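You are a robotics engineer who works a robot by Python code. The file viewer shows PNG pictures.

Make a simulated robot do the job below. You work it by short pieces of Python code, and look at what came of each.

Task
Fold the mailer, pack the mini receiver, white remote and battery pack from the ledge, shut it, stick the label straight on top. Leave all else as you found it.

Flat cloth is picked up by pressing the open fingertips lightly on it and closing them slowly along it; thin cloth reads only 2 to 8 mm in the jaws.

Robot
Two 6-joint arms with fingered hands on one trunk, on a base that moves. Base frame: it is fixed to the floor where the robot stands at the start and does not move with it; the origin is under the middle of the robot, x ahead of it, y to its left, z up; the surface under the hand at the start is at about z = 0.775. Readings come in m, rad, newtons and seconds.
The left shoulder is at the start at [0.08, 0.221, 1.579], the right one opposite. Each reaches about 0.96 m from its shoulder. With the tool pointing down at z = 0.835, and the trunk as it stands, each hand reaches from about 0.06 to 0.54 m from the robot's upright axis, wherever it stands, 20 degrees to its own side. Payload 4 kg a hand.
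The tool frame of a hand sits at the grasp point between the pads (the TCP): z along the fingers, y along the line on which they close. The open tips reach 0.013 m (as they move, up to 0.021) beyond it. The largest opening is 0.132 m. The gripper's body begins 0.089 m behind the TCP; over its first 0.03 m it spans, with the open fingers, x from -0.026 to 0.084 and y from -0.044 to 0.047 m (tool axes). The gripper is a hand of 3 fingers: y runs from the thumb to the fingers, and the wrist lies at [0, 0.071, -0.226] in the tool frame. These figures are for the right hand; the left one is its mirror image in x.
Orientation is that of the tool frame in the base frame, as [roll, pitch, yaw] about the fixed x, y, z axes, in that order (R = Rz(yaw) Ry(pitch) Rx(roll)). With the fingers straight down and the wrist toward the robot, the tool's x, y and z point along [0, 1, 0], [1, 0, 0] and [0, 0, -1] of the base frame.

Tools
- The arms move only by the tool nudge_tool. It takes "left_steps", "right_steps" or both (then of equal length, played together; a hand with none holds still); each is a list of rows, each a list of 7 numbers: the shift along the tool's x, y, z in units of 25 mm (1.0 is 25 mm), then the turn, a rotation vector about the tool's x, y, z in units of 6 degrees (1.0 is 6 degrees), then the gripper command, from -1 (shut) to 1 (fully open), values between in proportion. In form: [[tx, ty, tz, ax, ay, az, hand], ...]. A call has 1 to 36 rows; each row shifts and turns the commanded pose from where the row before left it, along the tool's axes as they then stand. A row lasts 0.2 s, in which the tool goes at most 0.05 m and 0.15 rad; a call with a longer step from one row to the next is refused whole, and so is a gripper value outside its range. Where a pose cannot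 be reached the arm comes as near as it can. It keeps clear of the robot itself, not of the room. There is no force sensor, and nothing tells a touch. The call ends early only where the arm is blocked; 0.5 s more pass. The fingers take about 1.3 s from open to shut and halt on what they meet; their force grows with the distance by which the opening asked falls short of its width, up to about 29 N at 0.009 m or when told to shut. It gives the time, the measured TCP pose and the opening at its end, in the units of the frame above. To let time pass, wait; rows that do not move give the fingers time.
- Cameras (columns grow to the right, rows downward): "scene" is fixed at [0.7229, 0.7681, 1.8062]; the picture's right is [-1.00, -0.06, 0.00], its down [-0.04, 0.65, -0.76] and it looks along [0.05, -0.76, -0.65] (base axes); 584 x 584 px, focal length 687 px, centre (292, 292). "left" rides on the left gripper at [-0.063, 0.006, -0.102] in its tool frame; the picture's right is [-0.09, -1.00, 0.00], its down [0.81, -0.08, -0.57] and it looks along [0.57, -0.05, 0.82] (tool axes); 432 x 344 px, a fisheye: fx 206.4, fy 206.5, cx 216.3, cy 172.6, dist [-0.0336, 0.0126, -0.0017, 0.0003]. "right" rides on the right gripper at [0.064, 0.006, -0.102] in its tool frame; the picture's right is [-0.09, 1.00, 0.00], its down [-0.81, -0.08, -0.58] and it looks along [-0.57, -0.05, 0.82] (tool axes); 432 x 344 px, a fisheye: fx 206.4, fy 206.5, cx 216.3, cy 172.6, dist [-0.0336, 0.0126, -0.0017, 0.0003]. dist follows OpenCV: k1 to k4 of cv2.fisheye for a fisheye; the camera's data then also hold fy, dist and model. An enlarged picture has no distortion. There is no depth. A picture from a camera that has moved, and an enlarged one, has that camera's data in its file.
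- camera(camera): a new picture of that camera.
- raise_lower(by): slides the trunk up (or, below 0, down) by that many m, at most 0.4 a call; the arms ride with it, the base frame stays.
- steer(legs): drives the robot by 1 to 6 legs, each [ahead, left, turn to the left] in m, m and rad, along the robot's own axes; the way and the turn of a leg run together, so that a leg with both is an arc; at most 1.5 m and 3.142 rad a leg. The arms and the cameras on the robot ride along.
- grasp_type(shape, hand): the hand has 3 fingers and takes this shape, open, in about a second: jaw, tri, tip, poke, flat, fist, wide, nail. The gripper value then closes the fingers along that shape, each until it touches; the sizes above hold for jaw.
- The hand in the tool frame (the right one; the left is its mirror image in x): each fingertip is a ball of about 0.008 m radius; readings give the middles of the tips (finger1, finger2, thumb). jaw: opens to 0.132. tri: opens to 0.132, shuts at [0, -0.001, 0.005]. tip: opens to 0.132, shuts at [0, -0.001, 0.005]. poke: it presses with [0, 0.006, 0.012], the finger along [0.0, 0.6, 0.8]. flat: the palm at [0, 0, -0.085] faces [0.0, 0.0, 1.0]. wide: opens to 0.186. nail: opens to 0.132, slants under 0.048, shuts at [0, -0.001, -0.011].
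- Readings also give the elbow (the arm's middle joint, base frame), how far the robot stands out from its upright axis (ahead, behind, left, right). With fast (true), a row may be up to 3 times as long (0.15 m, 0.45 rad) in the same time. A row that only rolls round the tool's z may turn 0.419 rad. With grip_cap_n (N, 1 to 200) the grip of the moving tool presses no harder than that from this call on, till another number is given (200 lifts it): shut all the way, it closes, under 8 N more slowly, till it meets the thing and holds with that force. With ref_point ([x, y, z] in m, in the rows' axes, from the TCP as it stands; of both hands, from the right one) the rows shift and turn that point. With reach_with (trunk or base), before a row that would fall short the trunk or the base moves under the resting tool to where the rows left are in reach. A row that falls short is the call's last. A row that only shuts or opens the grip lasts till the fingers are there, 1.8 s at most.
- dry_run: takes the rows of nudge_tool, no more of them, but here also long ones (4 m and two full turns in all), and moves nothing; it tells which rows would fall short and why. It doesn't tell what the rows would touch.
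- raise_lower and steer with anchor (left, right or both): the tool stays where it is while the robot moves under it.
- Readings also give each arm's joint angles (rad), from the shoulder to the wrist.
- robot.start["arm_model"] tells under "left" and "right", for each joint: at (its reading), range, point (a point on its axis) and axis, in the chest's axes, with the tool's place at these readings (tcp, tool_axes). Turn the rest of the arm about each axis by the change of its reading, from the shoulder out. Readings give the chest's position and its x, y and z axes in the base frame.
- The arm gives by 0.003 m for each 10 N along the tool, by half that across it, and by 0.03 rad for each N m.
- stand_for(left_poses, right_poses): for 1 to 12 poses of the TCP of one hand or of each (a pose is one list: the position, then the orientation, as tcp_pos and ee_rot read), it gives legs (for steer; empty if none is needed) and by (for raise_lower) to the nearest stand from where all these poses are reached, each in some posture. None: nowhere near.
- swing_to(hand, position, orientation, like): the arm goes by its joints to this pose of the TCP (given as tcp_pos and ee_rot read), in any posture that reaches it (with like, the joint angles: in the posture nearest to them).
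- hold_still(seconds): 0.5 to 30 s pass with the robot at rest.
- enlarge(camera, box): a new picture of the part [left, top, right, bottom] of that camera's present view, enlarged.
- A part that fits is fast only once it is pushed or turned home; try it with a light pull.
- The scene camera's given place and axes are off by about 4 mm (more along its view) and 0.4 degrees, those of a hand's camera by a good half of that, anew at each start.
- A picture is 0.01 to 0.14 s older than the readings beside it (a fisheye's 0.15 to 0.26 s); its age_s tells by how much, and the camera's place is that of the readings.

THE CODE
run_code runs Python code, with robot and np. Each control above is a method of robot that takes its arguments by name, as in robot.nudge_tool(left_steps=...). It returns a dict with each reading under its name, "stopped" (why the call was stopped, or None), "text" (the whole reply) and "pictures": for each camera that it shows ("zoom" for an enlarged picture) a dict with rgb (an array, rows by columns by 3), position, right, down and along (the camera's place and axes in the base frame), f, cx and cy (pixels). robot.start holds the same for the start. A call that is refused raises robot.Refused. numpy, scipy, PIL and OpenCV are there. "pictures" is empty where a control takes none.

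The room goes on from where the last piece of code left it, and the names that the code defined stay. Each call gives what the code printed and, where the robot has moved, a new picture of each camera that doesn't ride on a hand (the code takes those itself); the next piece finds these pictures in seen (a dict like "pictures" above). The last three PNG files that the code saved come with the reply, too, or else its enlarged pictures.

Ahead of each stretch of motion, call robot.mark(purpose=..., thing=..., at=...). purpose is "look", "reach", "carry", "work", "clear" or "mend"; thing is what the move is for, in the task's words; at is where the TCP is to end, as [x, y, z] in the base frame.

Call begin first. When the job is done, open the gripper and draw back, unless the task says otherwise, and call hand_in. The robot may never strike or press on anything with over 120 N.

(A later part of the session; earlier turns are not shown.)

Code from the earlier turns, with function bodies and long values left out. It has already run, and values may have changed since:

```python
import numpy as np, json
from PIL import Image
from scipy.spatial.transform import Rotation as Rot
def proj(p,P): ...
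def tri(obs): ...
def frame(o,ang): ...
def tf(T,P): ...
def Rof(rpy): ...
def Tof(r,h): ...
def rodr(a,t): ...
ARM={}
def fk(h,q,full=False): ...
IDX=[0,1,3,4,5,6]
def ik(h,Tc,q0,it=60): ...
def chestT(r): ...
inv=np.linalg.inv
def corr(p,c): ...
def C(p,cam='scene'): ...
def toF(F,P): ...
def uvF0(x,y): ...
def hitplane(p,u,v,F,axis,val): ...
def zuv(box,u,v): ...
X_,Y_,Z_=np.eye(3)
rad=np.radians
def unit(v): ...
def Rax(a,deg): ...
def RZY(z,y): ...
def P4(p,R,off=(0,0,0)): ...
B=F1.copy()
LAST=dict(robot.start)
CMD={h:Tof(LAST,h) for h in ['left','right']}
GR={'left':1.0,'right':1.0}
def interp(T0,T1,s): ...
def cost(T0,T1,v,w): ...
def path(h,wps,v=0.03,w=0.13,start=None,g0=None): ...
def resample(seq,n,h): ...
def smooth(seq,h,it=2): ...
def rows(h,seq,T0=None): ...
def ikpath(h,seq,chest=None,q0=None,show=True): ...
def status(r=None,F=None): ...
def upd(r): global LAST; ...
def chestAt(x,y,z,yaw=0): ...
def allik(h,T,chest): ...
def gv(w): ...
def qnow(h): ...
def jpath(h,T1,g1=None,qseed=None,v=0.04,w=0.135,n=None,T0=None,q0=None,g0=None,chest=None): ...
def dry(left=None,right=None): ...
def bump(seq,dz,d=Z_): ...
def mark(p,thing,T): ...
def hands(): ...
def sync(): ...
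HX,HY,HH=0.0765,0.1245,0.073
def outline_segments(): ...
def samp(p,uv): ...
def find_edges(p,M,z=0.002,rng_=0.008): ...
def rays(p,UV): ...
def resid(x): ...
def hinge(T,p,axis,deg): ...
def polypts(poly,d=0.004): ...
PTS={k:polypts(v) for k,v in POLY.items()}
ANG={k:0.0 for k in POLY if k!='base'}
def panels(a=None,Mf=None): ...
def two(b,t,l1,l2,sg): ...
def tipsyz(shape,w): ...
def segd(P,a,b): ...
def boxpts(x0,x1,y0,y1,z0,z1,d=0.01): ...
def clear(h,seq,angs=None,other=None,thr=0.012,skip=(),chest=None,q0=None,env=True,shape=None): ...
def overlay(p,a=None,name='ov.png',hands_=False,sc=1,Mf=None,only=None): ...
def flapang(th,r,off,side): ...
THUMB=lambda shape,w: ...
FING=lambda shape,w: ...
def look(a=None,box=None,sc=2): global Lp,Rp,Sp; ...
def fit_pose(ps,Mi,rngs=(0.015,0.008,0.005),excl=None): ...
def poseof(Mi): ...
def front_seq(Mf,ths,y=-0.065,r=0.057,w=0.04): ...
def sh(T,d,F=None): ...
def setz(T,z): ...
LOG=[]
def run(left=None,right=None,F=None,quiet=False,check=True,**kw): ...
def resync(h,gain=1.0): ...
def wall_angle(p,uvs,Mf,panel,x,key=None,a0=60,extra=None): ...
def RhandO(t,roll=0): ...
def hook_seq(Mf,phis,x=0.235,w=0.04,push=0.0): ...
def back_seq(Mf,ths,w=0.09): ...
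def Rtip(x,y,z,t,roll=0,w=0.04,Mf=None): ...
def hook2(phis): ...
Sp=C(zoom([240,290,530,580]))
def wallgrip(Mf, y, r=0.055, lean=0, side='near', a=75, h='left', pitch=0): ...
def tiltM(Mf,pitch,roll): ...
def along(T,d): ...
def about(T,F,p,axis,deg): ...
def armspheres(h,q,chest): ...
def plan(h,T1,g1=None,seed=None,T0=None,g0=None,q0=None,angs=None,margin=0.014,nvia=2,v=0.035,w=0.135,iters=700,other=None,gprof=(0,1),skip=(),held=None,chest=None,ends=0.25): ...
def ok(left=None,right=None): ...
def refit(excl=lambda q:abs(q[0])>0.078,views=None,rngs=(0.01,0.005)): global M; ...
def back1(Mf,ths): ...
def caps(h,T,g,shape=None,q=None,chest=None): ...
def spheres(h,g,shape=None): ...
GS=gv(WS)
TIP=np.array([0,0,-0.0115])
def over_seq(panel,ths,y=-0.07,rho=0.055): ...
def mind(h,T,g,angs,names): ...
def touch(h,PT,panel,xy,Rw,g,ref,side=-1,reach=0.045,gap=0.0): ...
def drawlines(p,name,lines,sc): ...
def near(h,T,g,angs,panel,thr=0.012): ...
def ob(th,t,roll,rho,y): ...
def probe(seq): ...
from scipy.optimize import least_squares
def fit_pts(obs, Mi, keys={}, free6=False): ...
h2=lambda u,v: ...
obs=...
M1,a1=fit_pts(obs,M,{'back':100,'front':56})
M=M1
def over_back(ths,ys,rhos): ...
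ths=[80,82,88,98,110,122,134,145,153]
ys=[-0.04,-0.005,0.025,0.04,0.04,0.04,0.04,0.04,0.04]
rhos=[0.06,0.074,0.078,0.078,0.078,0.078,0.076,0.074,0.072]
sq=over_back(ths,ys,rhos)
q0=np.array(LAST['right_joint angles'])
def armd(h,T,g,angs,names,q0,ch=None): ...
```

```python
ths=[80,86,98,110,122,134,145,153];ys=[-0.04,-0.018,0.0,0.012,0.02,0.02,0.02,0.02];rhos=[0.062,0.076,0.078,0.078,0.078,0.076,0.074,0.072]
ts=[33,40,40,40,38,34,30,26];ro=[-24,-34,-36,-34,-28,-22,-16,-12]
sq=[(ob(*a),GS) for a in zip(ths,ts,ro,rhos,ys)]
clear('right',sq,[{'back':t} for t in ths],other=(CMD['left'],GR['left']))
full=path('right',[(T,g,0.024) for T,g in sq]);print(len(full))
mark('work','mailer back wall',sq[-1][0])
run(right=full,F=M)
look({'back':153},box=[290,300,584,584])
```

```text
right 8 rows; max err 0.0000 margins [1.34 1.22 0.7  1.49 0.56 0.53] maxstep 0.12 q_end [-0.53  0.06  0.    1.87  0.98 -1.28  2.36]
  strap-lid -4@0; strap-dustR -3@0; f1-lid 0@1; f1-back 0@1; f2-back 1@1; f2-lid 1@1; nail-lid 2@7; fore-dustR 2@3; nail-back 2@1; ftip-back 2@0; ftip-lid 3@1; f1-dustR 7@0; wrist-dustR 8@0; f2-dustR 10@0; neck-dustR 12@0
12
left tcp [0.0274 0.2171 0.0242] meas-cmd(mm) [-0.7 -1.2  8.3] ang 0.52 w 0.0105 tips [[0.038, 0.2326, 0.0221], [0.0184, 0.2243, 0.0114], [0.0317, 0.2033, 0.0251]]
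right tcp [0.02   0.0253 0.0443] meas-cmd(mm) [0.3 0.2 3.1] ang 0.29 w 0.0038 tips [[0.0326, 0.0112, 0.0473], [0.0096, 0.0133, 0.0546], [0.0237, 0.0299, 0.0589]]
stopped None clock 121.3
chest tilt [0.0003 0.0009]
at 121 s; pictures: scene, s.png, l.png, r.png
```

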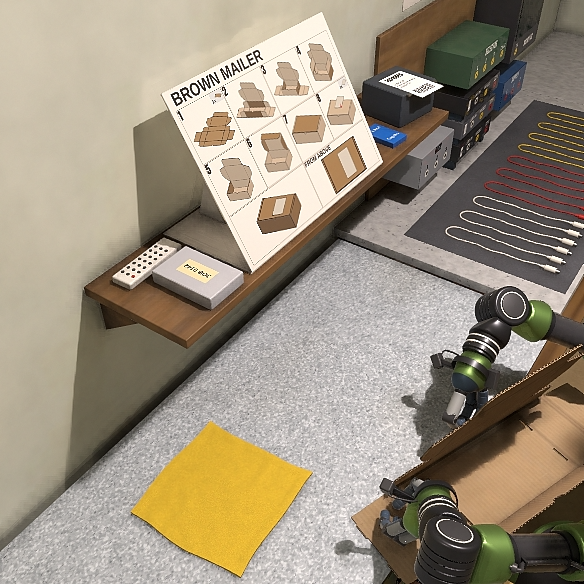

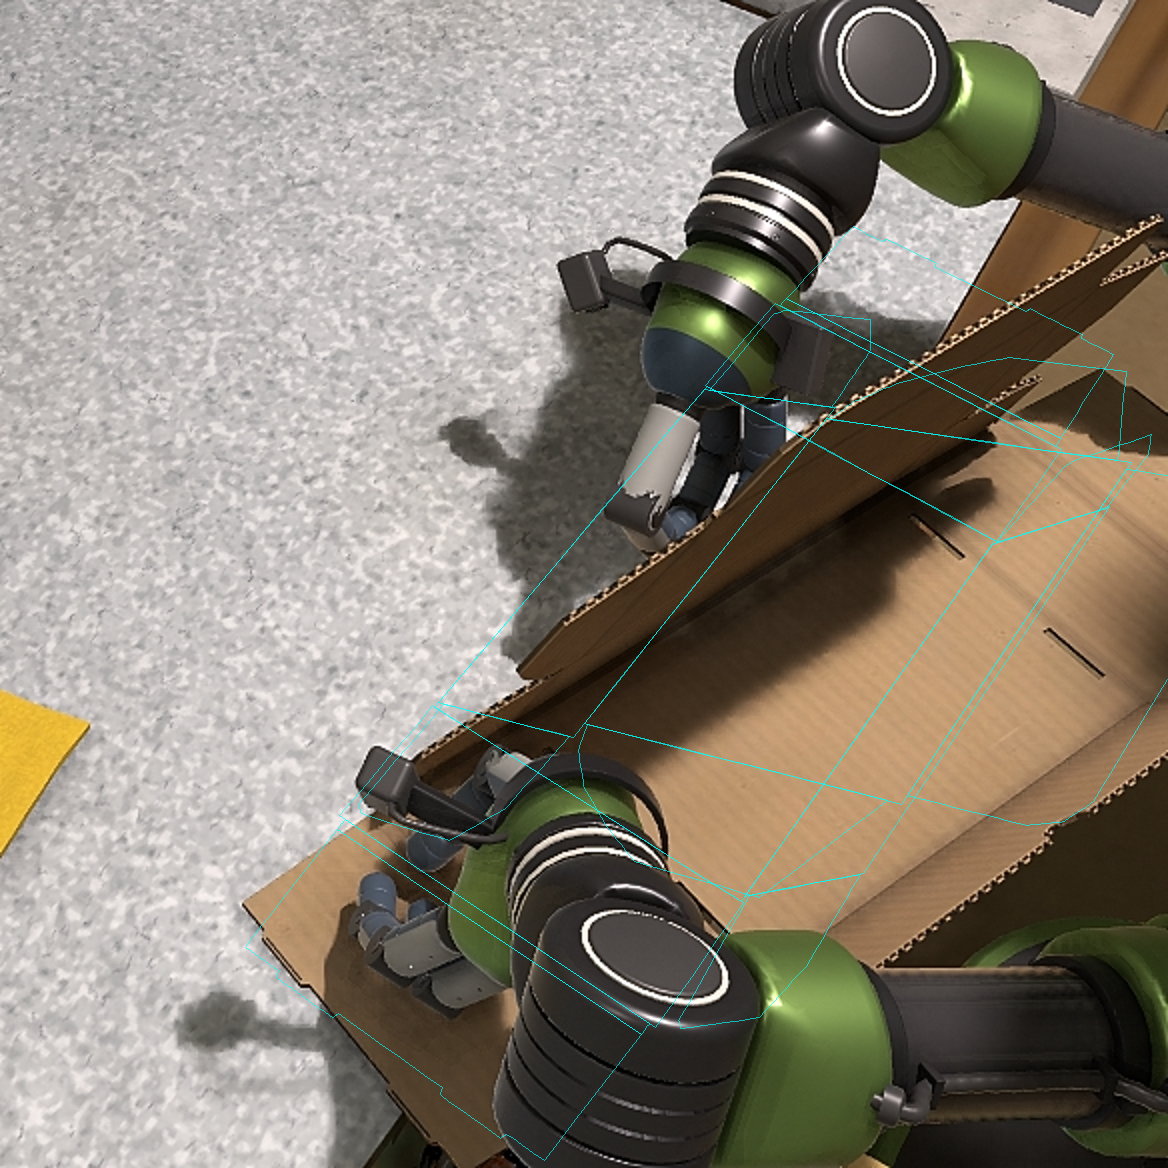

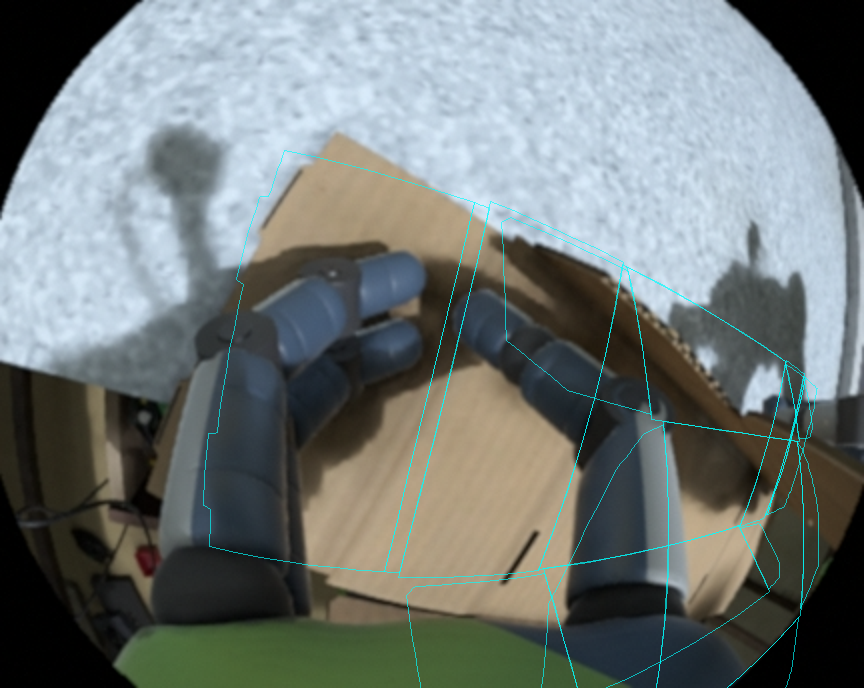

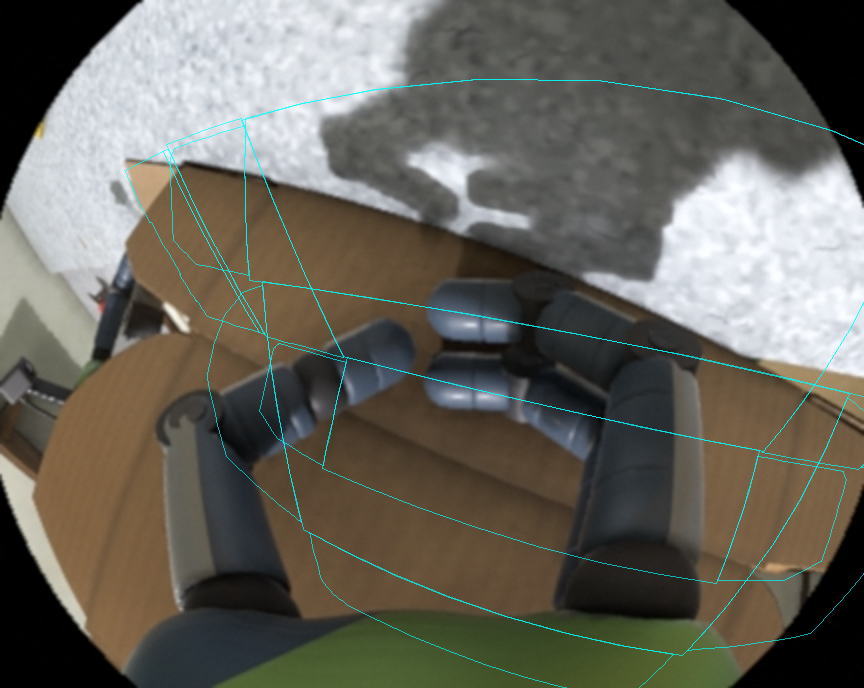

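```python
robot.mark(purpose='work',thing='mailer back wall',at=[float(x) for x in CMD['right'][:3,3]])
upd(robot.hold_still(seconds=5));status(F=M)
look(box=[290,300,584,584])
obs=[(Sp,'base',(0.055,-0.117),h2(912,515)),(Sp,'base',(0.025,-0.117),h2(963,556)),(Sp,'base',(-0.025,-0.117),h2(1047,629)),(Sp,'base',(-0.055,-0.117),h2(1102,675)),
 (Sp,'inL',(0.072,0.275),h2(243,905)),(Lp,'inL',(0.072,0.275),h2(337,132)),(Lp,'base',(-0.025,0.117),h2(537,532)),(Lp,'base',(-0.055,0.117),h2(504,584)),(Sp,'inR',(0.072,-0.275),h2(1103,373)),
 (Sp,'dustL',(0.27,0.1765),h2(517,668))]
Mi=B@frame([-0.22,0.0],rad(-22)) if False else about(M,M,[0.02,0.222,0],Z_,-18)
M1,a1=fit_pts(obs,Mi,{'back':105})
M2,a2=fit_pts(obs,Mi,{'back':105},True)
M=M1;ANG.update(a1);look(box=[290,300,584,584])
print({k:toF(B,tf(M,p)).round(3).tolist() for k,p in dict(c=[0,0,0],bl=[HX,HY,0],br=[HX,-HY,0],fl=[-HX,HY,0],fr=[-HX,-HY,0],tipR=[-HX,-0.275,0],tipRb=[HX,-0.275,0]).items()})
```

```text
left tcp [0.0275 0.2172 0.0242] meas-cmd(mm) [-0.7 -1.1  8.3] ang 0.52 w 0.0105 tips [[0.0381, 0.2327, 0.0221], [0.0185, 0.2244, 0.0114], [0.0318, 0.2034, 0.0251]]
right tcp [0.0186 0.0257 0.0442] meas-cmd(mm) [-1.1  0.7  3. ] ang 0.29 w 0.0043 tips [[0.0312, 0.0117, 0.0472], [0.0077, 0.0112, 0.0523], [0.0224, 0.0304, 0.0588]]
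stopped None clock 126.3
res [[0.8, 1.2], [-0.2, 1.4], [0.3, 0.8], [-0.6, 0.2], [0.0, 0.0], [-0.6, -1.2], [0.6, 0.1], [0.6, -0.5], [-0.6, -8.0], [39.1, -0.9]] (array([-0.2228,  0.0012, -0.0005]), np.float64(-21.3)) [0. 0. 0.] {'back': np.float64(113.9)}
res [[0.6, 2.4], [-0.2, 1.8], [0.6, -0.0], [-0.1, -1.4], [-2.7, 2.8], [-0.8, -0.4], [0.1, -1.3], [0.6, -1.0], [0.8, -7.2], [29.6, -0.9]] (array([-0.2222,  0.0024, -0.0001]), np.float64(-21.77)) [ 0.0004 -0.0138  0.0449] {'back': np.float64(115.1)}
{'c': [-0.223, 0.001, -0.0], 'bl': [-0.106, 0.089, -0.0], 'br': [-0.197, -0.143, -0.0], 'fl': [-0.249, 0.145, -0.0], 'fr': [-0.339, -0.087, -0.0], 'tipR': [-0.394, -0.227, -0.0], 'tipRb': [-0.251, -0.283, -0.0]}
at 126 s; pictures: scene, s.png, l.png, r.png
```

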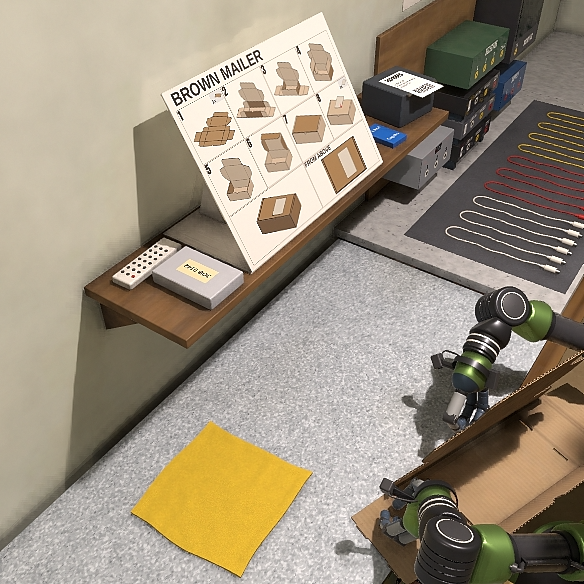

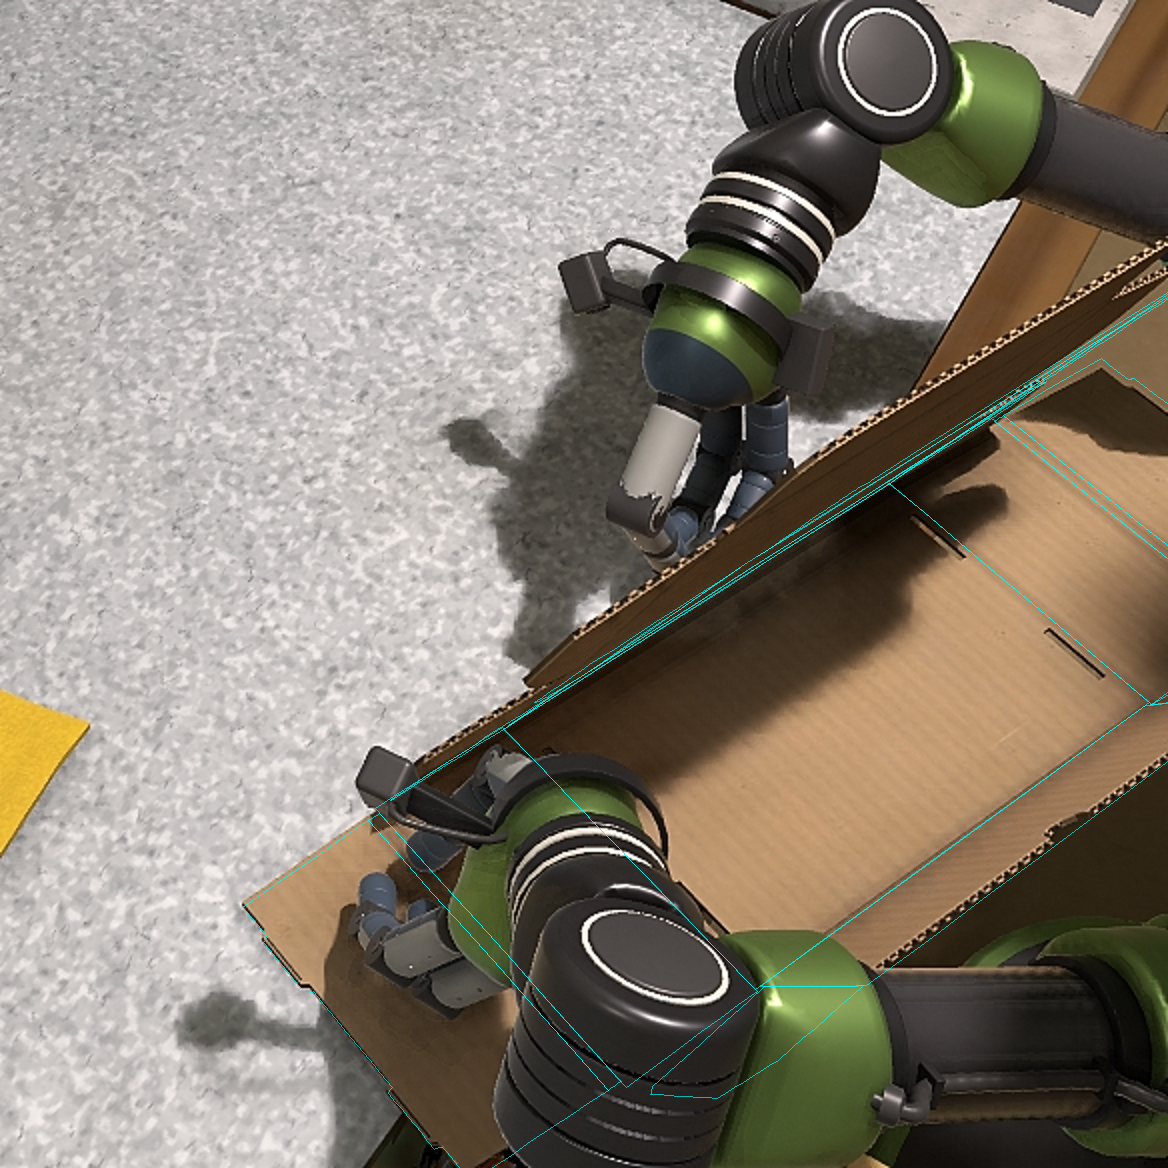

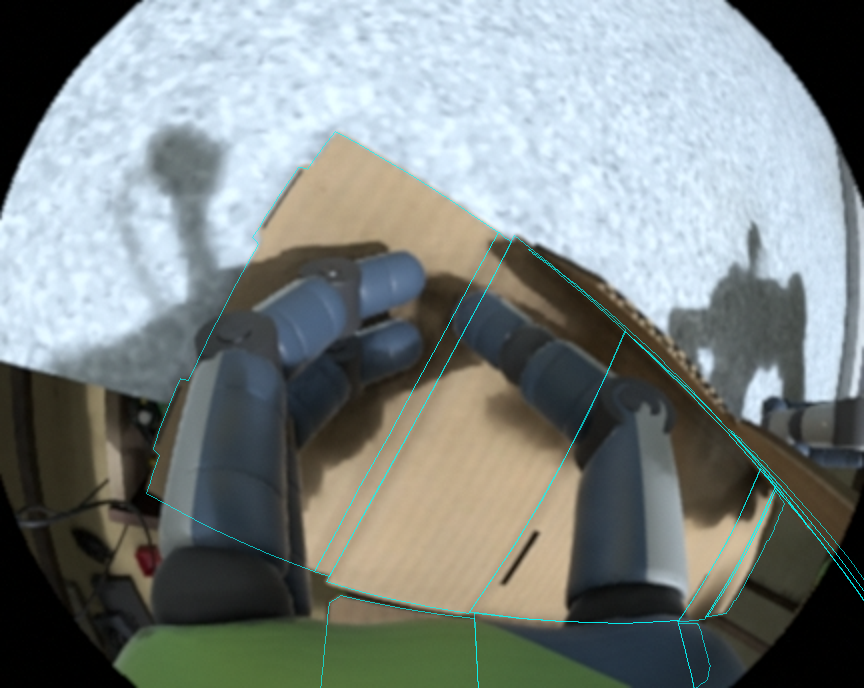

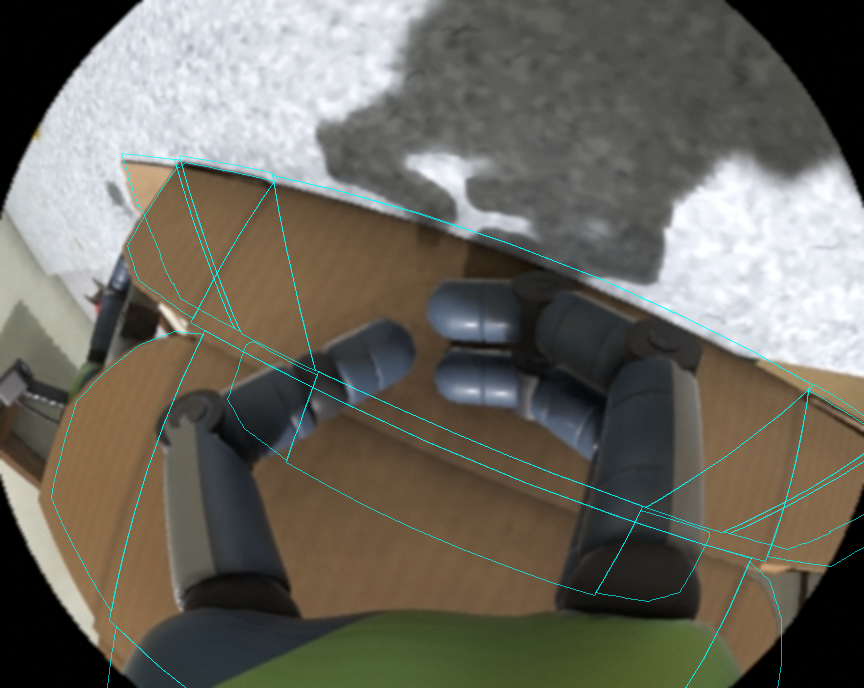

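```python
print([np.round(l[1]['right_fingertips'],4).tolist() for l in LOG[-3:]]);print(np.round(LAST['right_fingertips'],4).tolist())
Sp0=Sp;Rp0=Rp
upd(robot.hold_still(seconds=8));status(F=M);print(np.round(LAST['right_fingertips'],4).tolist())
look(box=[290,300,584,584])
Image.fromarray(np.concatenate([Sp0['rgb'],Sp['rgb']],1)).save('cmp.png')
print(LAST['text'])
```

```text
[[[0.0117, 0.0103, -0.0111], [-0.0116, 0.0093, -0.0112], [-0.0004, -0.0099, -0.0133]], [[0.0117, 0.0103, -0.0111], [-0.012, 0.0091, -0.0118], [0.0007, -0.0108, -0.0115]], [[0.0117, 0.0103, -0.0111], [-0.0123, 0.0072, -0.0124], [0.0007, -0.0108, -0.0115]]]
[[0.0117, 0.0103, -0.0111], [-0.0124, 0.0106, -0.0115], [0.0007, -0.0108, -0.0115]]
left tcp [0.0299 0.2176 0.0244] meas-cmd(mm) [-0.4 -1.4  8.5] ang 0.52 w 0.0103 tips [[0.0358, 0.2354, 0.0223], [0.0192, 0.2221, 0.0116], [0.0379, 0.2055, 0.0253]]
right tcp [0.0742 0.0311 0.0442] meas-cmd(mm) [-1.3  0.2  3. ] ang 0.29 w 0.0041 tips [[0.0902, 0.021, 0.0472], [0.0677, 0.014, 0.0523], [0.0765, 0.0366, 0.0588]]
stopped None clock 134.3
[[0.0117, 0.0103, -0.0111], [-0.0124, 0.0106, -0.0115], [0.0007, -0.0108, -0.0115]]
clock: 134.3
left_tcp_pos: [0.6024, 0.1281, 0.7984]
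left_ee_rot: [-2.789, 0.501, 2.846]
left_gripper_width: 0.0103
left_shape: jaw
left_fingertips: [[-0.0123, 0.0136, 0.0047], [0.0115, 0.0121, 0.0044], [0.0, -0.0139, 0.004]]
left_joint angles: [0.81, -0.161, 0.0, 2.047, 1.201, -1.957, 1.183]
left_elbow: [0.2295, 0.2054, 0.8946]
right_tcp_pos: [0.4817, -0.0208, 0.8182]
right_ee_rot: [-2.688, 0.205, -0.632]
right_gripper_width: 0.0041
right_shape: nail
right_fingertips: [[0.0117, 0.0103, -0.0111], [-0.0124, 0.0106, -0.0115], [0.0007, -0.0108, -0.0115]]
right_joint angles: [-0.531, 0.052, 0.0, 1.892, 0.974, -1.286, 2.37]
right_elbow: [0.0808, -0.1648, 0.8964]
trunk travel left (down, up): [-0.521, 0.319]
robot x, y, heading: [0.0707, 0.0638, -0.549]
stands out: [0.5, 0.29, 0.512, 0.32]
chest position: [0.0699, 0.0628, 1.2688]
chest axes: [[0.8536, -0.5209, 0.0003], [0.5209, 0.8536, 0.001], [-0.0008, -0.0007, 1.0]]
at 134 s; pictures: scene, l.png, r.png, cmp.png
```

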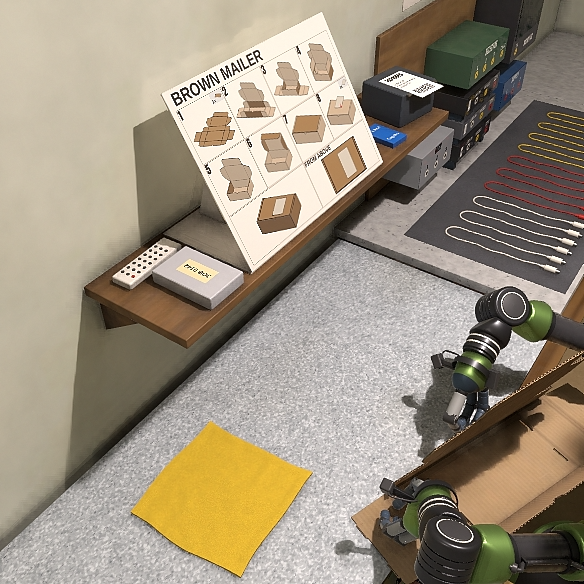

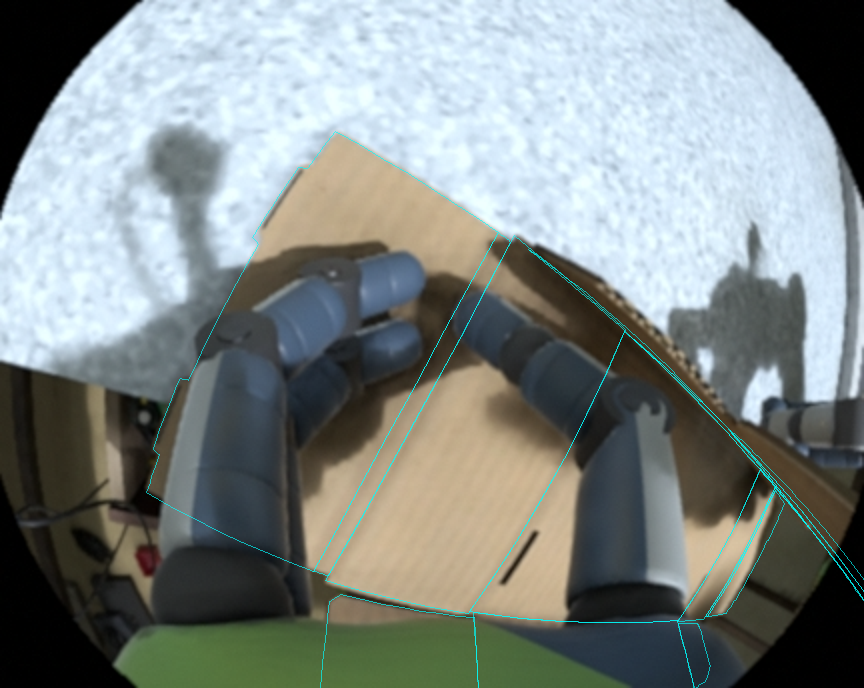

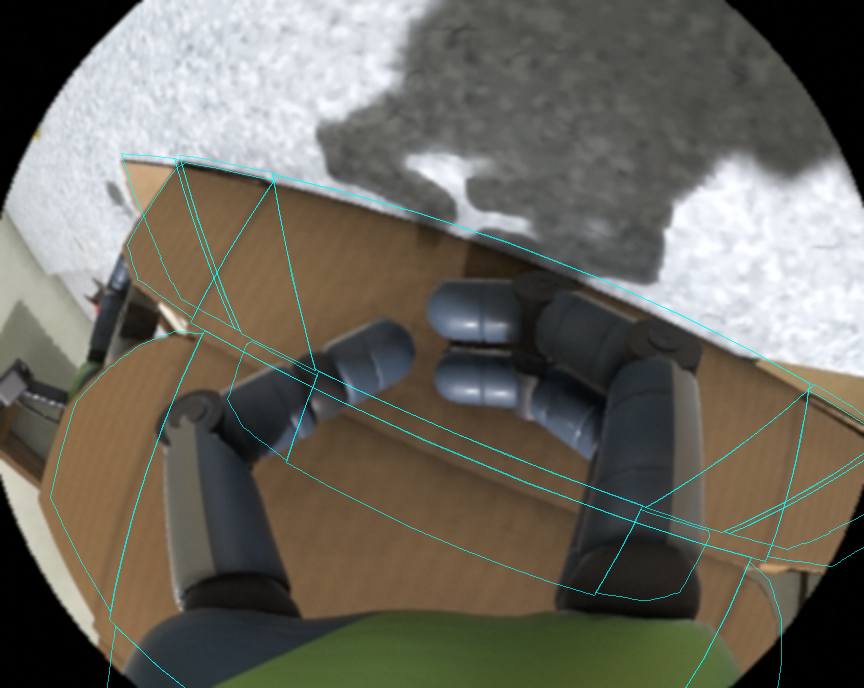

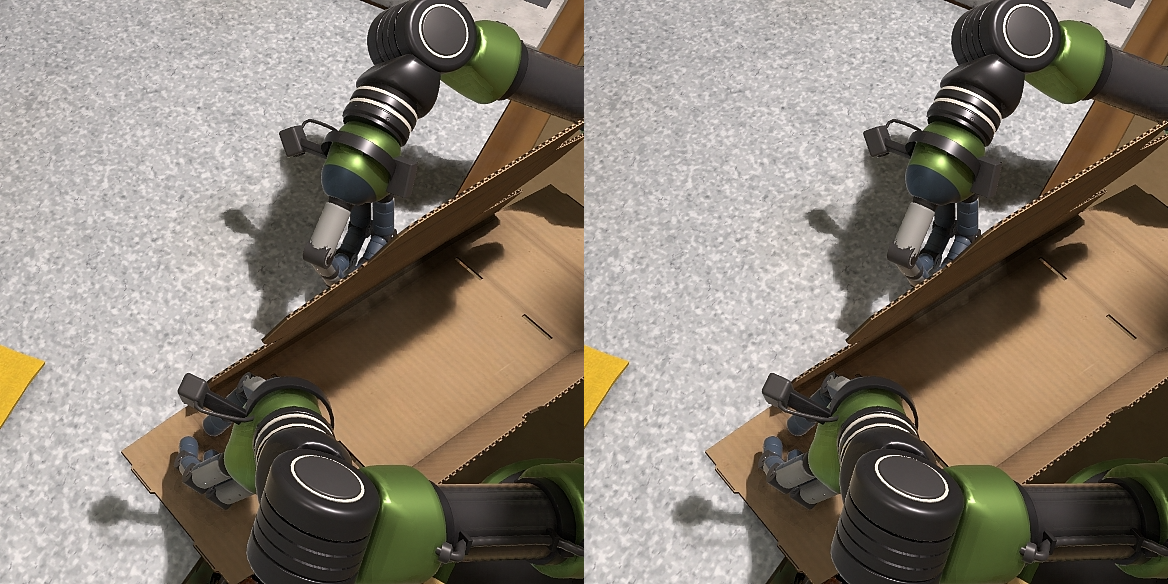

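```python
ANG['back']=112
print((M[:3,:3].T@CMD['right'][:3,:3]).round(2),toF(M,tf(CMD['right'],TIP)))
ths=[98,84,72];sq=[(ob(th,t,ro_,0.055,y),GS) for th,t,ro_,y in zip(ths,[32,40,46],[-16,-24,-30],[0.01,-0.025,-0.06])]
clear('right',sq,[{'back':t} for t in ths],other=(CMD['left'],GR['left']))
full=path('right',[(T,g,0.03) for T,g in sq]);print(len(full))
mark('mend','mailer back wall',sq[-1][0])
run(right=full,F=M)
look({'back':72},box=[290,300,584,584])
```

```text
[[ 0.94  0.16 -0.3 ]
 [ 0.27 -0.89  0.37]
 [-0.21 -0.43 -0.88]] [0.079  0.0266 0.0513]
right 3 rows; max err 0.0000 margins [1.38 0.95 0.58 1.44 0.94 0.49] maxstep 0.28 q_end [-0.19 -0.21  0.    1.91  1.42 -1.07  2.29]
  strap-dustR -10@2; f1-back -0@2; f1-beR -0@2; f2-back 1@2; f2-beR 1@2; nail-back 2@0; strap-lid 2@1; fore-dustR 2@0; ftip-back 3@1; neck-dustR 5@2; f1-lid 6@1; f1-dustR 7@2; palm2-dustR 7@2; palm-dustR 8@2; f2-lid 9@0; ftip-lid 11@0; wrist-dustR 11@1
7
left tcp [0.0299 0.2174 0.0244] meas-cmd(mm) [-0.4 -1.5  8.5] ang 0.59 w 0.0104 tips [[0.0358, 0.2353, 0.0223], [0.0193, 0.2219, 0.0116], [0.0379, 0.2054, 0.0253]]
right tcp [ 0.1104 -0.0522  0.0373] meas-cmd(mm) [-2.7 -0.5 -0.4] ang 0.52 w 0.0047 tips [[0.1208, -0.0673, 0.0318], [0.0996, -0.0678, 0.0433], [0.1188, -0.0529, 0.0507]]
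stopped None clock 137.1
chest tilt [0.0006 0.0012]
at 137 s; pictures: scene, s.png, l.png, r.png
```

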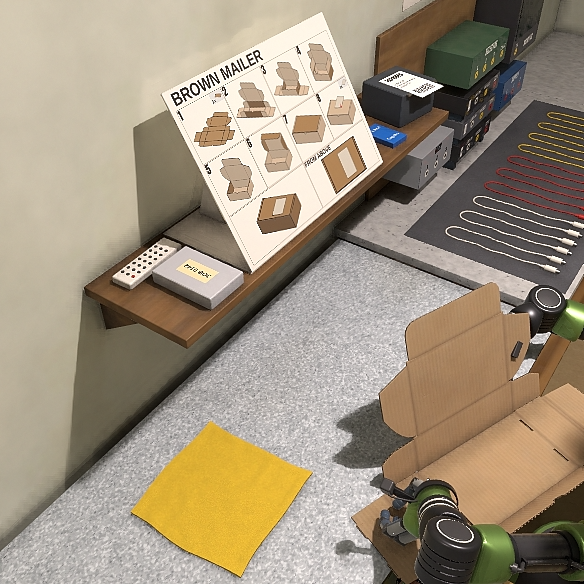

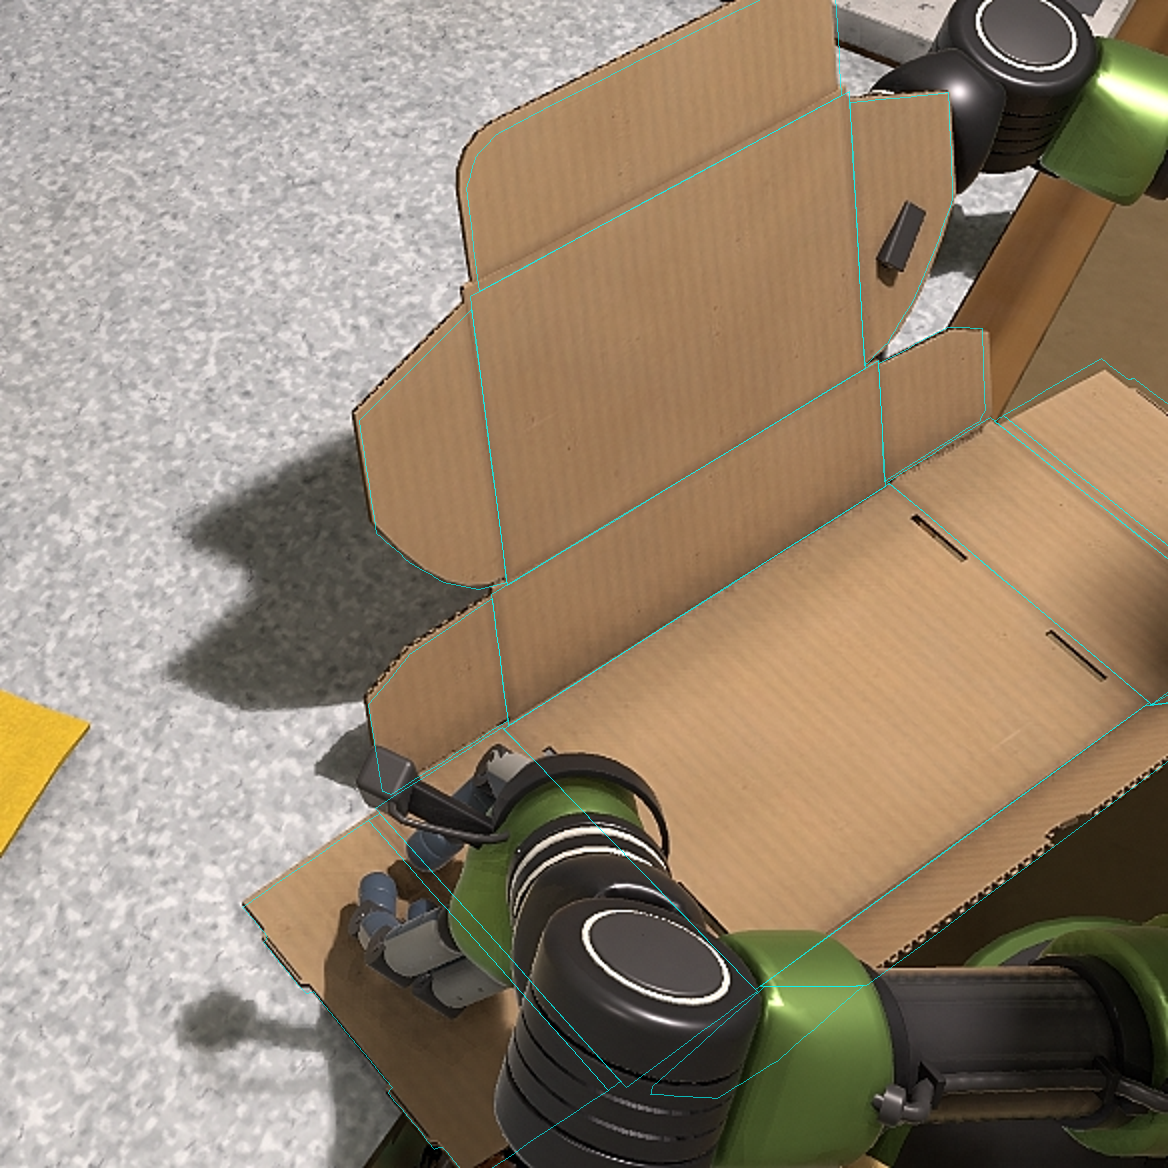

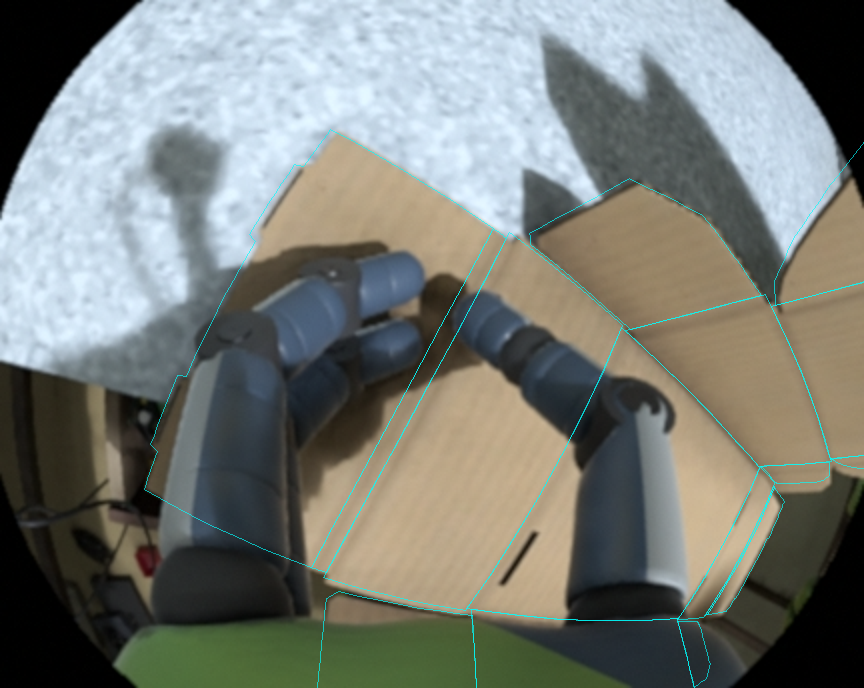

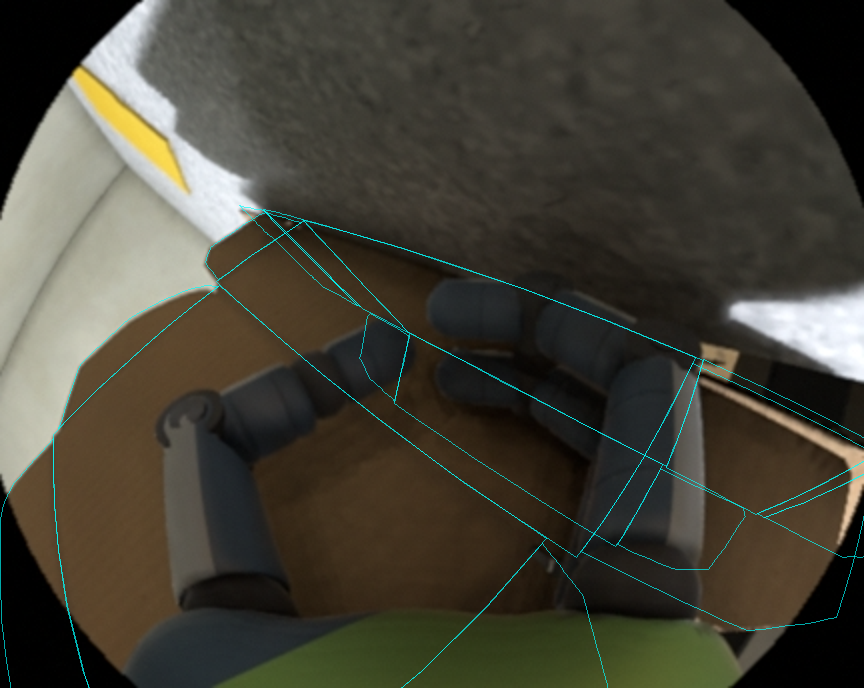

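```python
ANG['back']=72;ANG['front']=57
def wallgripR(Mf,y,r=0.055,lean=0,side='far',a=57,pitch=0):
    PT=panels({'front':a},Mf)['front'];yt=-Z_ if side=='near' else Z_
    return PT@P4([-HX-r,y,-0.001],Rax(Y_,pitch)@Rax(Z_,lean)@RZY(X_,yt),[0,0,0.004])
ch0=chestT(LAST)
T=wallgripR(M,-0.03,lean=25);print(toF(M,tf(T,[0,0.071,-0.226])),toF(B,tf(T,[0,0.071,-0.226])),toF(B,T[:3,3]))
Mg=B@frame([-0.105,-0.11],0);Mg[2,3]=M[2,3];print(poseof(Mg))
for dz in (0,0.06,0.12):
    ch=ch0.copy();ch[2,3]+=dz
    for side in ('far','near'):
        for lean in (0,25,45):
            o=[]
            for Mf,a,pt in ((M,57,15),(M,80,0),(Mg,80,0),(Mg,50,0)):
                qs=allik('right',wallgripR(Mf,-0.03,lean=lean,side=side,a=a,pitch=pt),ch);rng=ARM['right']['rng']
                o.append([(round(np.minimum(q-rng[:,0],rng[:,1]-q)[IDX].min(),2),round(q[1],1),round(q[6],1)) for q in qs])
            print(dz,side,lean,str(o).replace('np.float64',''))
```

```text
[-0.1613 -0.1272  0.2591] [-0.4193 -0.0587  0.2586] [-0.3362  0.0114  0.0481]
(array([-0.105 , -0.11  , -0.0005]), np.float64(0.0))
0 far 0 [[], [], [], []]
0 far 25 [[((0.27), (-0.1), (1.5)), ((0.12), (-0.1), (-1.6))], [((0.22), (-0.1), (1.5)), ((0.22), (-0.1), (-1.7))], [], [((0.14), (-0.4), (0.5)), ((0.02), (-0.4), (-2.7))]]
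0 far 45 [[((0.25), (-0.4), (1.2)), ((0.21), (-0.4), (-2.0))], [((0.25), (-0.4), (1.1)), ((0.25), (-0.4), (-2.0))], [], [((0.19), (-0.5), (-0.1))]]
0 near 0 [[], [], [((0.24), (-0.2), (-2.4)), ((0.24), (-0.2), (0.8))], [((0.36), (-0.4), (-1.8)), ((0.37), (-0.4), (1.3))]]
0 near 25 [[((0.18), (-0.1), (-1.4)), ((0.18), (-0.1), (1.7))], [((0.22), (-0.1), (-1.5)), ((0.22), (-0.1), (1.7))], [((0.14), (-0.4), (-2.4))], [((0.28), (-0.7), (-1.4)), ((0.28), (-0.7), (1.7))]]
0 near 45 [[((0.15), (-0.3), (-1.1)), ((0.15), (-0.3), (2.1))], [((0.29), (-0.3), (-1.1)), ((0.29), (-0.3), (2.0))], [((0.21), (-0.5), (-2.7)), ((0.15), (-0.5), (0.4))], [((0.35), (-0.8), (-2.6))]]
0.06 far 0 [[((0.07), (0.1), (1.8)), ((0.07), (0.1), (-1.4))], [((0.02), (0.1), (1.7)), ((0.02), (0.1), (-1.4))], [], [((0.1), (-0.3), (1.0))]]
0.06 far 25 [[((0.44), (-0.2), (1.5)), ((0.12), (-0.2), (-1.7))], [((0.38), (-0.2), (1.4)), ((0.31), (-0.2), (-1.8))], [], [((0.3), (-0.5), (0.4)), ((0.01), (-0.5), (-2.7))]]
0.06 far 45 [[((0.41), (-0.4), (1.1)), ((0.24), (-0.4), (-2.0))], [((0.41), (-0.4), (1.0)), ((0.4), (-0.4), (-2.2))], [], [((0.34), (-0.5), (-0.2)), ((0.03), (-0.5), (3.0))]]
0.06 near 0 [[], [((0.02), (0.1), (-1.7)), ((0.02), (0.1), (1.5))], [((0.38), (-0.3), (-2.3)), ((0.38), (-0.3), (0.9))], [((0.49), (-0.4), (-1.6)), ((0.49), (-0.4), (1.5))]]
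0.06 near 25 [[((0.21), (-0.1), (-1.3)), ((0.21), (-0.1), (1.9))], [((0.33), (-0.2), (-1.3)), ((0.33), (-0.2), (1.8))], [((0.29), (-0.5), (-2.3))], [((0.46), (-0.7), (-1.2)), ((0.46), (-0.7), (2.0))]]
0.06 near 45 [[((0.15), (-0.3), (-0.9)), ((0.15), (-0.3), (2.2))], [((0.29), (-0.4), (-0.9)), ((0.29), (-0.4), (2.2))], [((0.13), (-0.5), (-2.9)), ((0.26), (-0.5), (0.3))], [((0.43), (-0.7), (-2.6))]]
0.12 far 0 [[((0.23), (0.0), (1.7)), ((0.12), (0.0), (-1.4))], [((0.17), (0.0), (1.6)), ((0.17), (0.0), (-1.5))], [], [((0.28), (-0.3), (1.0))]]
0.12 far 25 [[((0.59), (-0.2), (1.4)), ((0.13), (-0.2), (-1.8))], [((0.53), (-0.2), (1.3)), ((0.31), (-0.2), (-1.9))], [], [((0.47), (-0.5), (0.3)), ((0.02), (-0.5), (-2.8))]]
0.12 far 45 [[((0.58), (-0.4), (1.0)), ((0.28), (-0.4), (-2.1))], [((0.58), (-0.4), (0.8)), ((0.49), (-0.4), (-2.3))], [], [((0.48), (-0.5), (-0.3)), ((0.13), (-0.5), (2.9))]]
0.12 near 0 [[((0.07), (0.1), (-1.5)), ((0.07), (0.1), (1.7))], [((0.12), (0.1), (-1.5)), ((0.12), (0.1), (1.6))], [((0.53), (-0.3), (-2.1)), ((0.43), (-0.3), (1.0))], [((0.49), (-0.4), (-1.5)), ((0.49), (-0.4), (1.7))]]
0.12 near 25 [[((0.21), (-0.1), (-1.1)), ((0.21), (-0.1), (2.0))], [((0.34), (-0.2), (-1.2)), ((0.34), (-0.2), (2.0))], [((0.46), (-0.5), (-2.3)), ((0.01), (-0.5), (0.9))], [((0.54), (-0.6), (-1.0)), ((0.54), (-0.6), (2.2))]]
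0.12 near 45 [[((0.14), (-0.3), (-0.7)), ((0.14), (-0.3), (2.4))], [((0.29), (-0.3), (-0.8)), ((0.28), (-0.3), (2.4))], [((0.42), (-0.5), (0.1))], [((0.43), (-0.6), (-2.6))]]
at 137 s; pictures: none, as the robot has not moved
```

```python
def earpose(h,ear,e,a,t,roll,r=0.035,s=0.055,Mf=None,g=None,gap=0):
    Mf=M if Mf is None else Mf;wall='back' if ear[0]=='b' else 'front';sx=1 if wall=='back' else -1;sy=1 if ear[2]=='L' else -1
    PT=panels({wall:a,ear:e},Mf)[ear]
    return touch(h,PT,ear,(sx*(HX+r),sy*(0.1215+s)),Mf[:3,:3]@Rhand(h,t,roll),GS if g is None else g,TIP,gap=gap)
def Rhand(h,t,roll):
    R=RhandO(t,roll)
    if h=='left': R=np.diag([1,-1,1.])@R@np.diag([-1,1,1.])
    return R
W1=ob(58,50,-34,0.055,-0.105)
es=[0,20,45,70,95,118];as_=[50,50,52,52,50,47]
sq=[(W1,GS)]+[(earpose('right','beR',e,a,t,ro_,r=r_,s=s_),GS) for e,a,t,ro_,r_,s_ in zip(es,as_,[50,50,46,42,38,36],[-34,-28,-18,-8,0,8],[0.048,0.042,0.036,0.034,0.032,0.03],[0.04,0.056,0.058,0.056,0.054,0.052])]
an=[{'back':58}]+[{'back':a,'beR':e} for e,a in zip(es,as_)]
for (T,g),a in zip(sq,an):
    print(a,toF(M,tf(T,TIP)).round(3),{k:round(v*1000) for k,v in mind('right',T,g,a,['back','beR','lid','dustR','outR','inR','base']).items()},[(n[0],n[2]) for n in near('right',T,g,a,'beR',0.003)])
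clear('right',sq,an,other=(CMD['left'],GR['left']));ok(right=path('right',[(T,g,0.024) for T,g in sq]))
```

```text
{'back': 58} [ 0.124 -0.105  0.035] {'back': 2, 'beR': -1, 'lid': 13, 'dustR': -4, 'outR': 27, 'inR': 47, 'base': 37, 'table': 5} [('f1', [120, -165, -9]), ('f2', [115, -155, -9]), ('ftip', [122, -126, -9])]
{'back': 50, 'beR': 0} [ 0.124 -0.161  0.023] {'back': 27, 'beR': 2, 'lid': 30, 'dustR': 4, 'outR': 24, 'inR': 22, 'base': 47, 'table': -7} [('f2', [113, -187, -11]), ('ftip', [115, -170, -11])]
{'back': 50, 'beR': 20} [ 0.102 -0.18   0.033] {'back': 41, 'beR': 1, 'lid': 48, 'dustR': 8, 'outR': 23, 'inR': 14, 'base': 59, 'table': 15} [('t2', [149, -172, -9]), ('ttip', [146, -172, -10])]
{'back': 52, 'beR': 45} [ 0.081 -0.181  0.042] {'back': 47, 'beR': 1, 'lid': 57, 'dustR': 35, 'outR': 24, 'inR': 18, 'base': 58, 'table': 67} [('t2', [145, -180, -9]), ('ttip', [141, -179, -11])]
{'back': 52, 'beR': 70} [ 0.064 -0.167  0.053] {'back': 48, 'beR': 2, 'lid': 63, 'dustR': 46, 'outR': 35, 'inR': 31, 'base': 55, 'table': 97} [('t2', [140, -189, -9]), ('ttip', [136, -187, -11])]
{'back': 50, 'beR': 95} [ 0.054 -0.141  0.06 ] {'back': 38, 'beR': 2, 'lid': 60, 'dustR': 41, 'outR': 44, 'inR': 44, 'base': 48, 'table': 119} [('t2', [134, -198, -10])]
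{'back': 47, 'beR': 118} [ 0.057 -0.113  0.059] {'back': 31, 'beR': 2, 'lid': 49, 'dustR': 50, 'outR': 42, 'inR': 51, 'base': 41, 'table': 129} [('nail', [108, -177, -3])]
right 7 rows; max err 0.0000 margins [1.47 0.59 0.25 1.3  0.58 0.78] maxstep 0.23 q_end [-0.4  -0.53  0.    2.32  1.06 -0.89  1.93]
  f1-table -10@1; f2-table -9@1; wrist-rtable -7@1; palm-dustR -5@0; palm2-dustR -2@0; f1-beR -1@0; ftip-table -1@1; nail-table -1@1; f2-beR -0@0; t2-beR 1@4; ftip-back 1@0; ftip-beR 2@0; nail-beR 2@6; ttip-beR 2@2; f2-back 3@0; nail-back 4@0; t1-dustR 4@1; fore-rtable 5@1; t2-dustR 6@1
['every row is in reach']
at 137 s; pictures: scene
```

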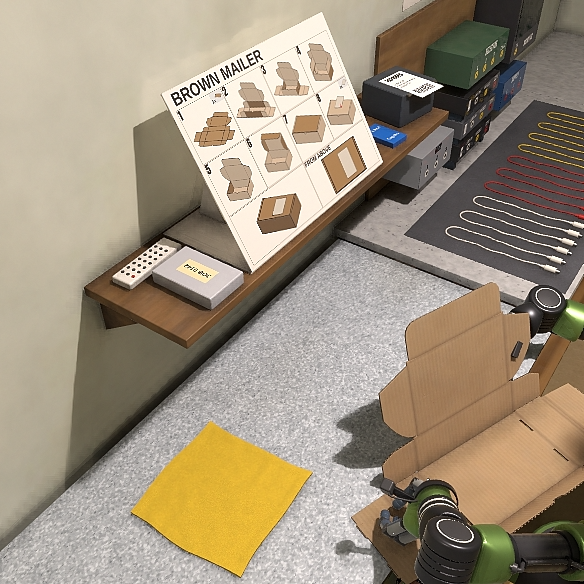

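```python
W1=ob(67,48,-28,0.052,-0.10)
es=[22,45,70,95,116];as_=[53,53,52,50,47]
sq=[(W1,GS)]+[(earpose('right','beR',e,a,t,ro_,r=r_,s=s_),GS) for e,a,t,ro_,r_,s_ in zip(es,as_,[53,56,56,52,46],[-20,-10,0,8,14],[0.042,0.034,0.03,0.028,0.026],[0.052,0.054,0.054,0.052,0.05])]
an=[{'back':67}]+[{'back':a,'beR':e} for e,a in zip(es,as_)]
for (T,g),a in zip(sq,an):
    print(a,toF(M,tf(T,TIP)).round(3),{k:round(v*1000) for k,v in mind('right',T,g,a,['back','beR','lid','dustR','outR','inR','base']).items()},[(n[0],n[2]) for n in near('right',T,g,a,'beR',0.003)])
Q=clear('right',sq,an,other=(CMD['left'],GR['left']),thr=0.02);full=path('right',[(T,g,0.024) for T,g in sq]);print(len(full),Q.round(2));ok(right=full)
```

```text
{'back': 67} [ 0.118 -0.1    0.039] {'back': 1, 'beR': -1, 'lid': 16, 'dustR': -1, 'outR': 27, 'inR': 50, 'base': 35, 'table': 11} [('f1', [113, -159, -9]), ('f2', [113, -159, -9]), ('ftip', [120, -126, -10])]
{'back': 53, 'beR': 22} [ 0.102 -0.178  0.034] {'back': 40, 'beR': 1, 'lid': 49, 'dustR': 11, 'outR': 19, 'inR': 9, 'base': 56, 'table': 15} [('t2', [149, -170, -10]), ('ttip', [149, -170, -10])]
{'back': 53, 'beR': 45} [ 0.081 -0.177  0.04 ] {'back': 44, 'beR': 1, 'lid': 60, 'dustR': 43, 'outR': 18, 'inR': 7, 'base': 55, 'table': 62} [('t2', [143, -183, -10]), ('ttip', [139, -182, -11])]
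{'back': 52, 'beR': 70} [ 0.061 -0.161  0.05 ] {'back': 41, 'beR': 2, 'lid': 64, 'dustR': 59, 'outR': 21, 'inR': 15, 'base': 48, 'table': 85} [('t2', [135, -195, -10])]
{'back': 50, 'beR': 95} [ 0.054 -0.134  0.056] {'back': 32, 'beR': 2, 'lid': 55, 'dustR': 48, 'outR': 23, 'inR': 26, 'base': 38, 'table': 106} [('t2', [126, -197, -12]), ('nail', [109, -174, -3])]
{'back': 47, 'beR': 116} [ 0.056 -0.115  0.055] {'back': 29, 'beR': 2, 'lid': 50, 'dustR': 51, 'outR': 27, 'inR': 38, 'base': 35, 'table': 118} [('nail', [107, -176, -2])]
right 6 rows; max err 0.0000 margins [1.54 0.54 0.33 1.17 0.6  0.82] maxstep 0.29 q_end [-0.33 -0.6   0.    2.23  1.42 -0.87  1.48]
  palm2-dustR -1@0; f1-beR -1@0; f2-beR 0@0; palm-dustR 0@0; t2-beR 1@3; f2-back 1@0; nail-beR 2@4; ftip-beR 2@0; ftip-back 2@0; ttip-beR 3@1; nail-back 4@0; strap-dustR 4@0; f1-inR 7@2; f1-table 8@0; f2-inR 8@2; f2-table 9@0; t1-dustR 11@1; nail-table 12@1; t2-dustR 13@1; ftip-table 13@1; ttip-back 16@0; t2-lid 16@0; ttip-lid 17@0; f2-spR 17@2; t1-lid 17@0; f2-outR 18@2; t2-back 18@0; f1-spR 18@3; neck-dustR 19@0; f1-dustR 20@0; ftip-outR 20@2
14 [[-0.06 -0.27  0.    1.94  1.49 -1.16  2.18]
 [ 0.22 -0.42  0.    2.    1.62 -1.41  1.92]
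 [ 0.21 -0.52  0.    2.05  1.68 -1.4   1.69]
 [ 0.09 -0.6   0.    2.12  1.69 -1.3   1.5 ]
 [-0.14 -0.62  0.    2.19  1.61 -1.07  1.42]
 [-0.33 -0.6   0.    2.23  1.42 -0.87  1.48]]
['every row is in reach']
at 137 s; pictures: scene
```

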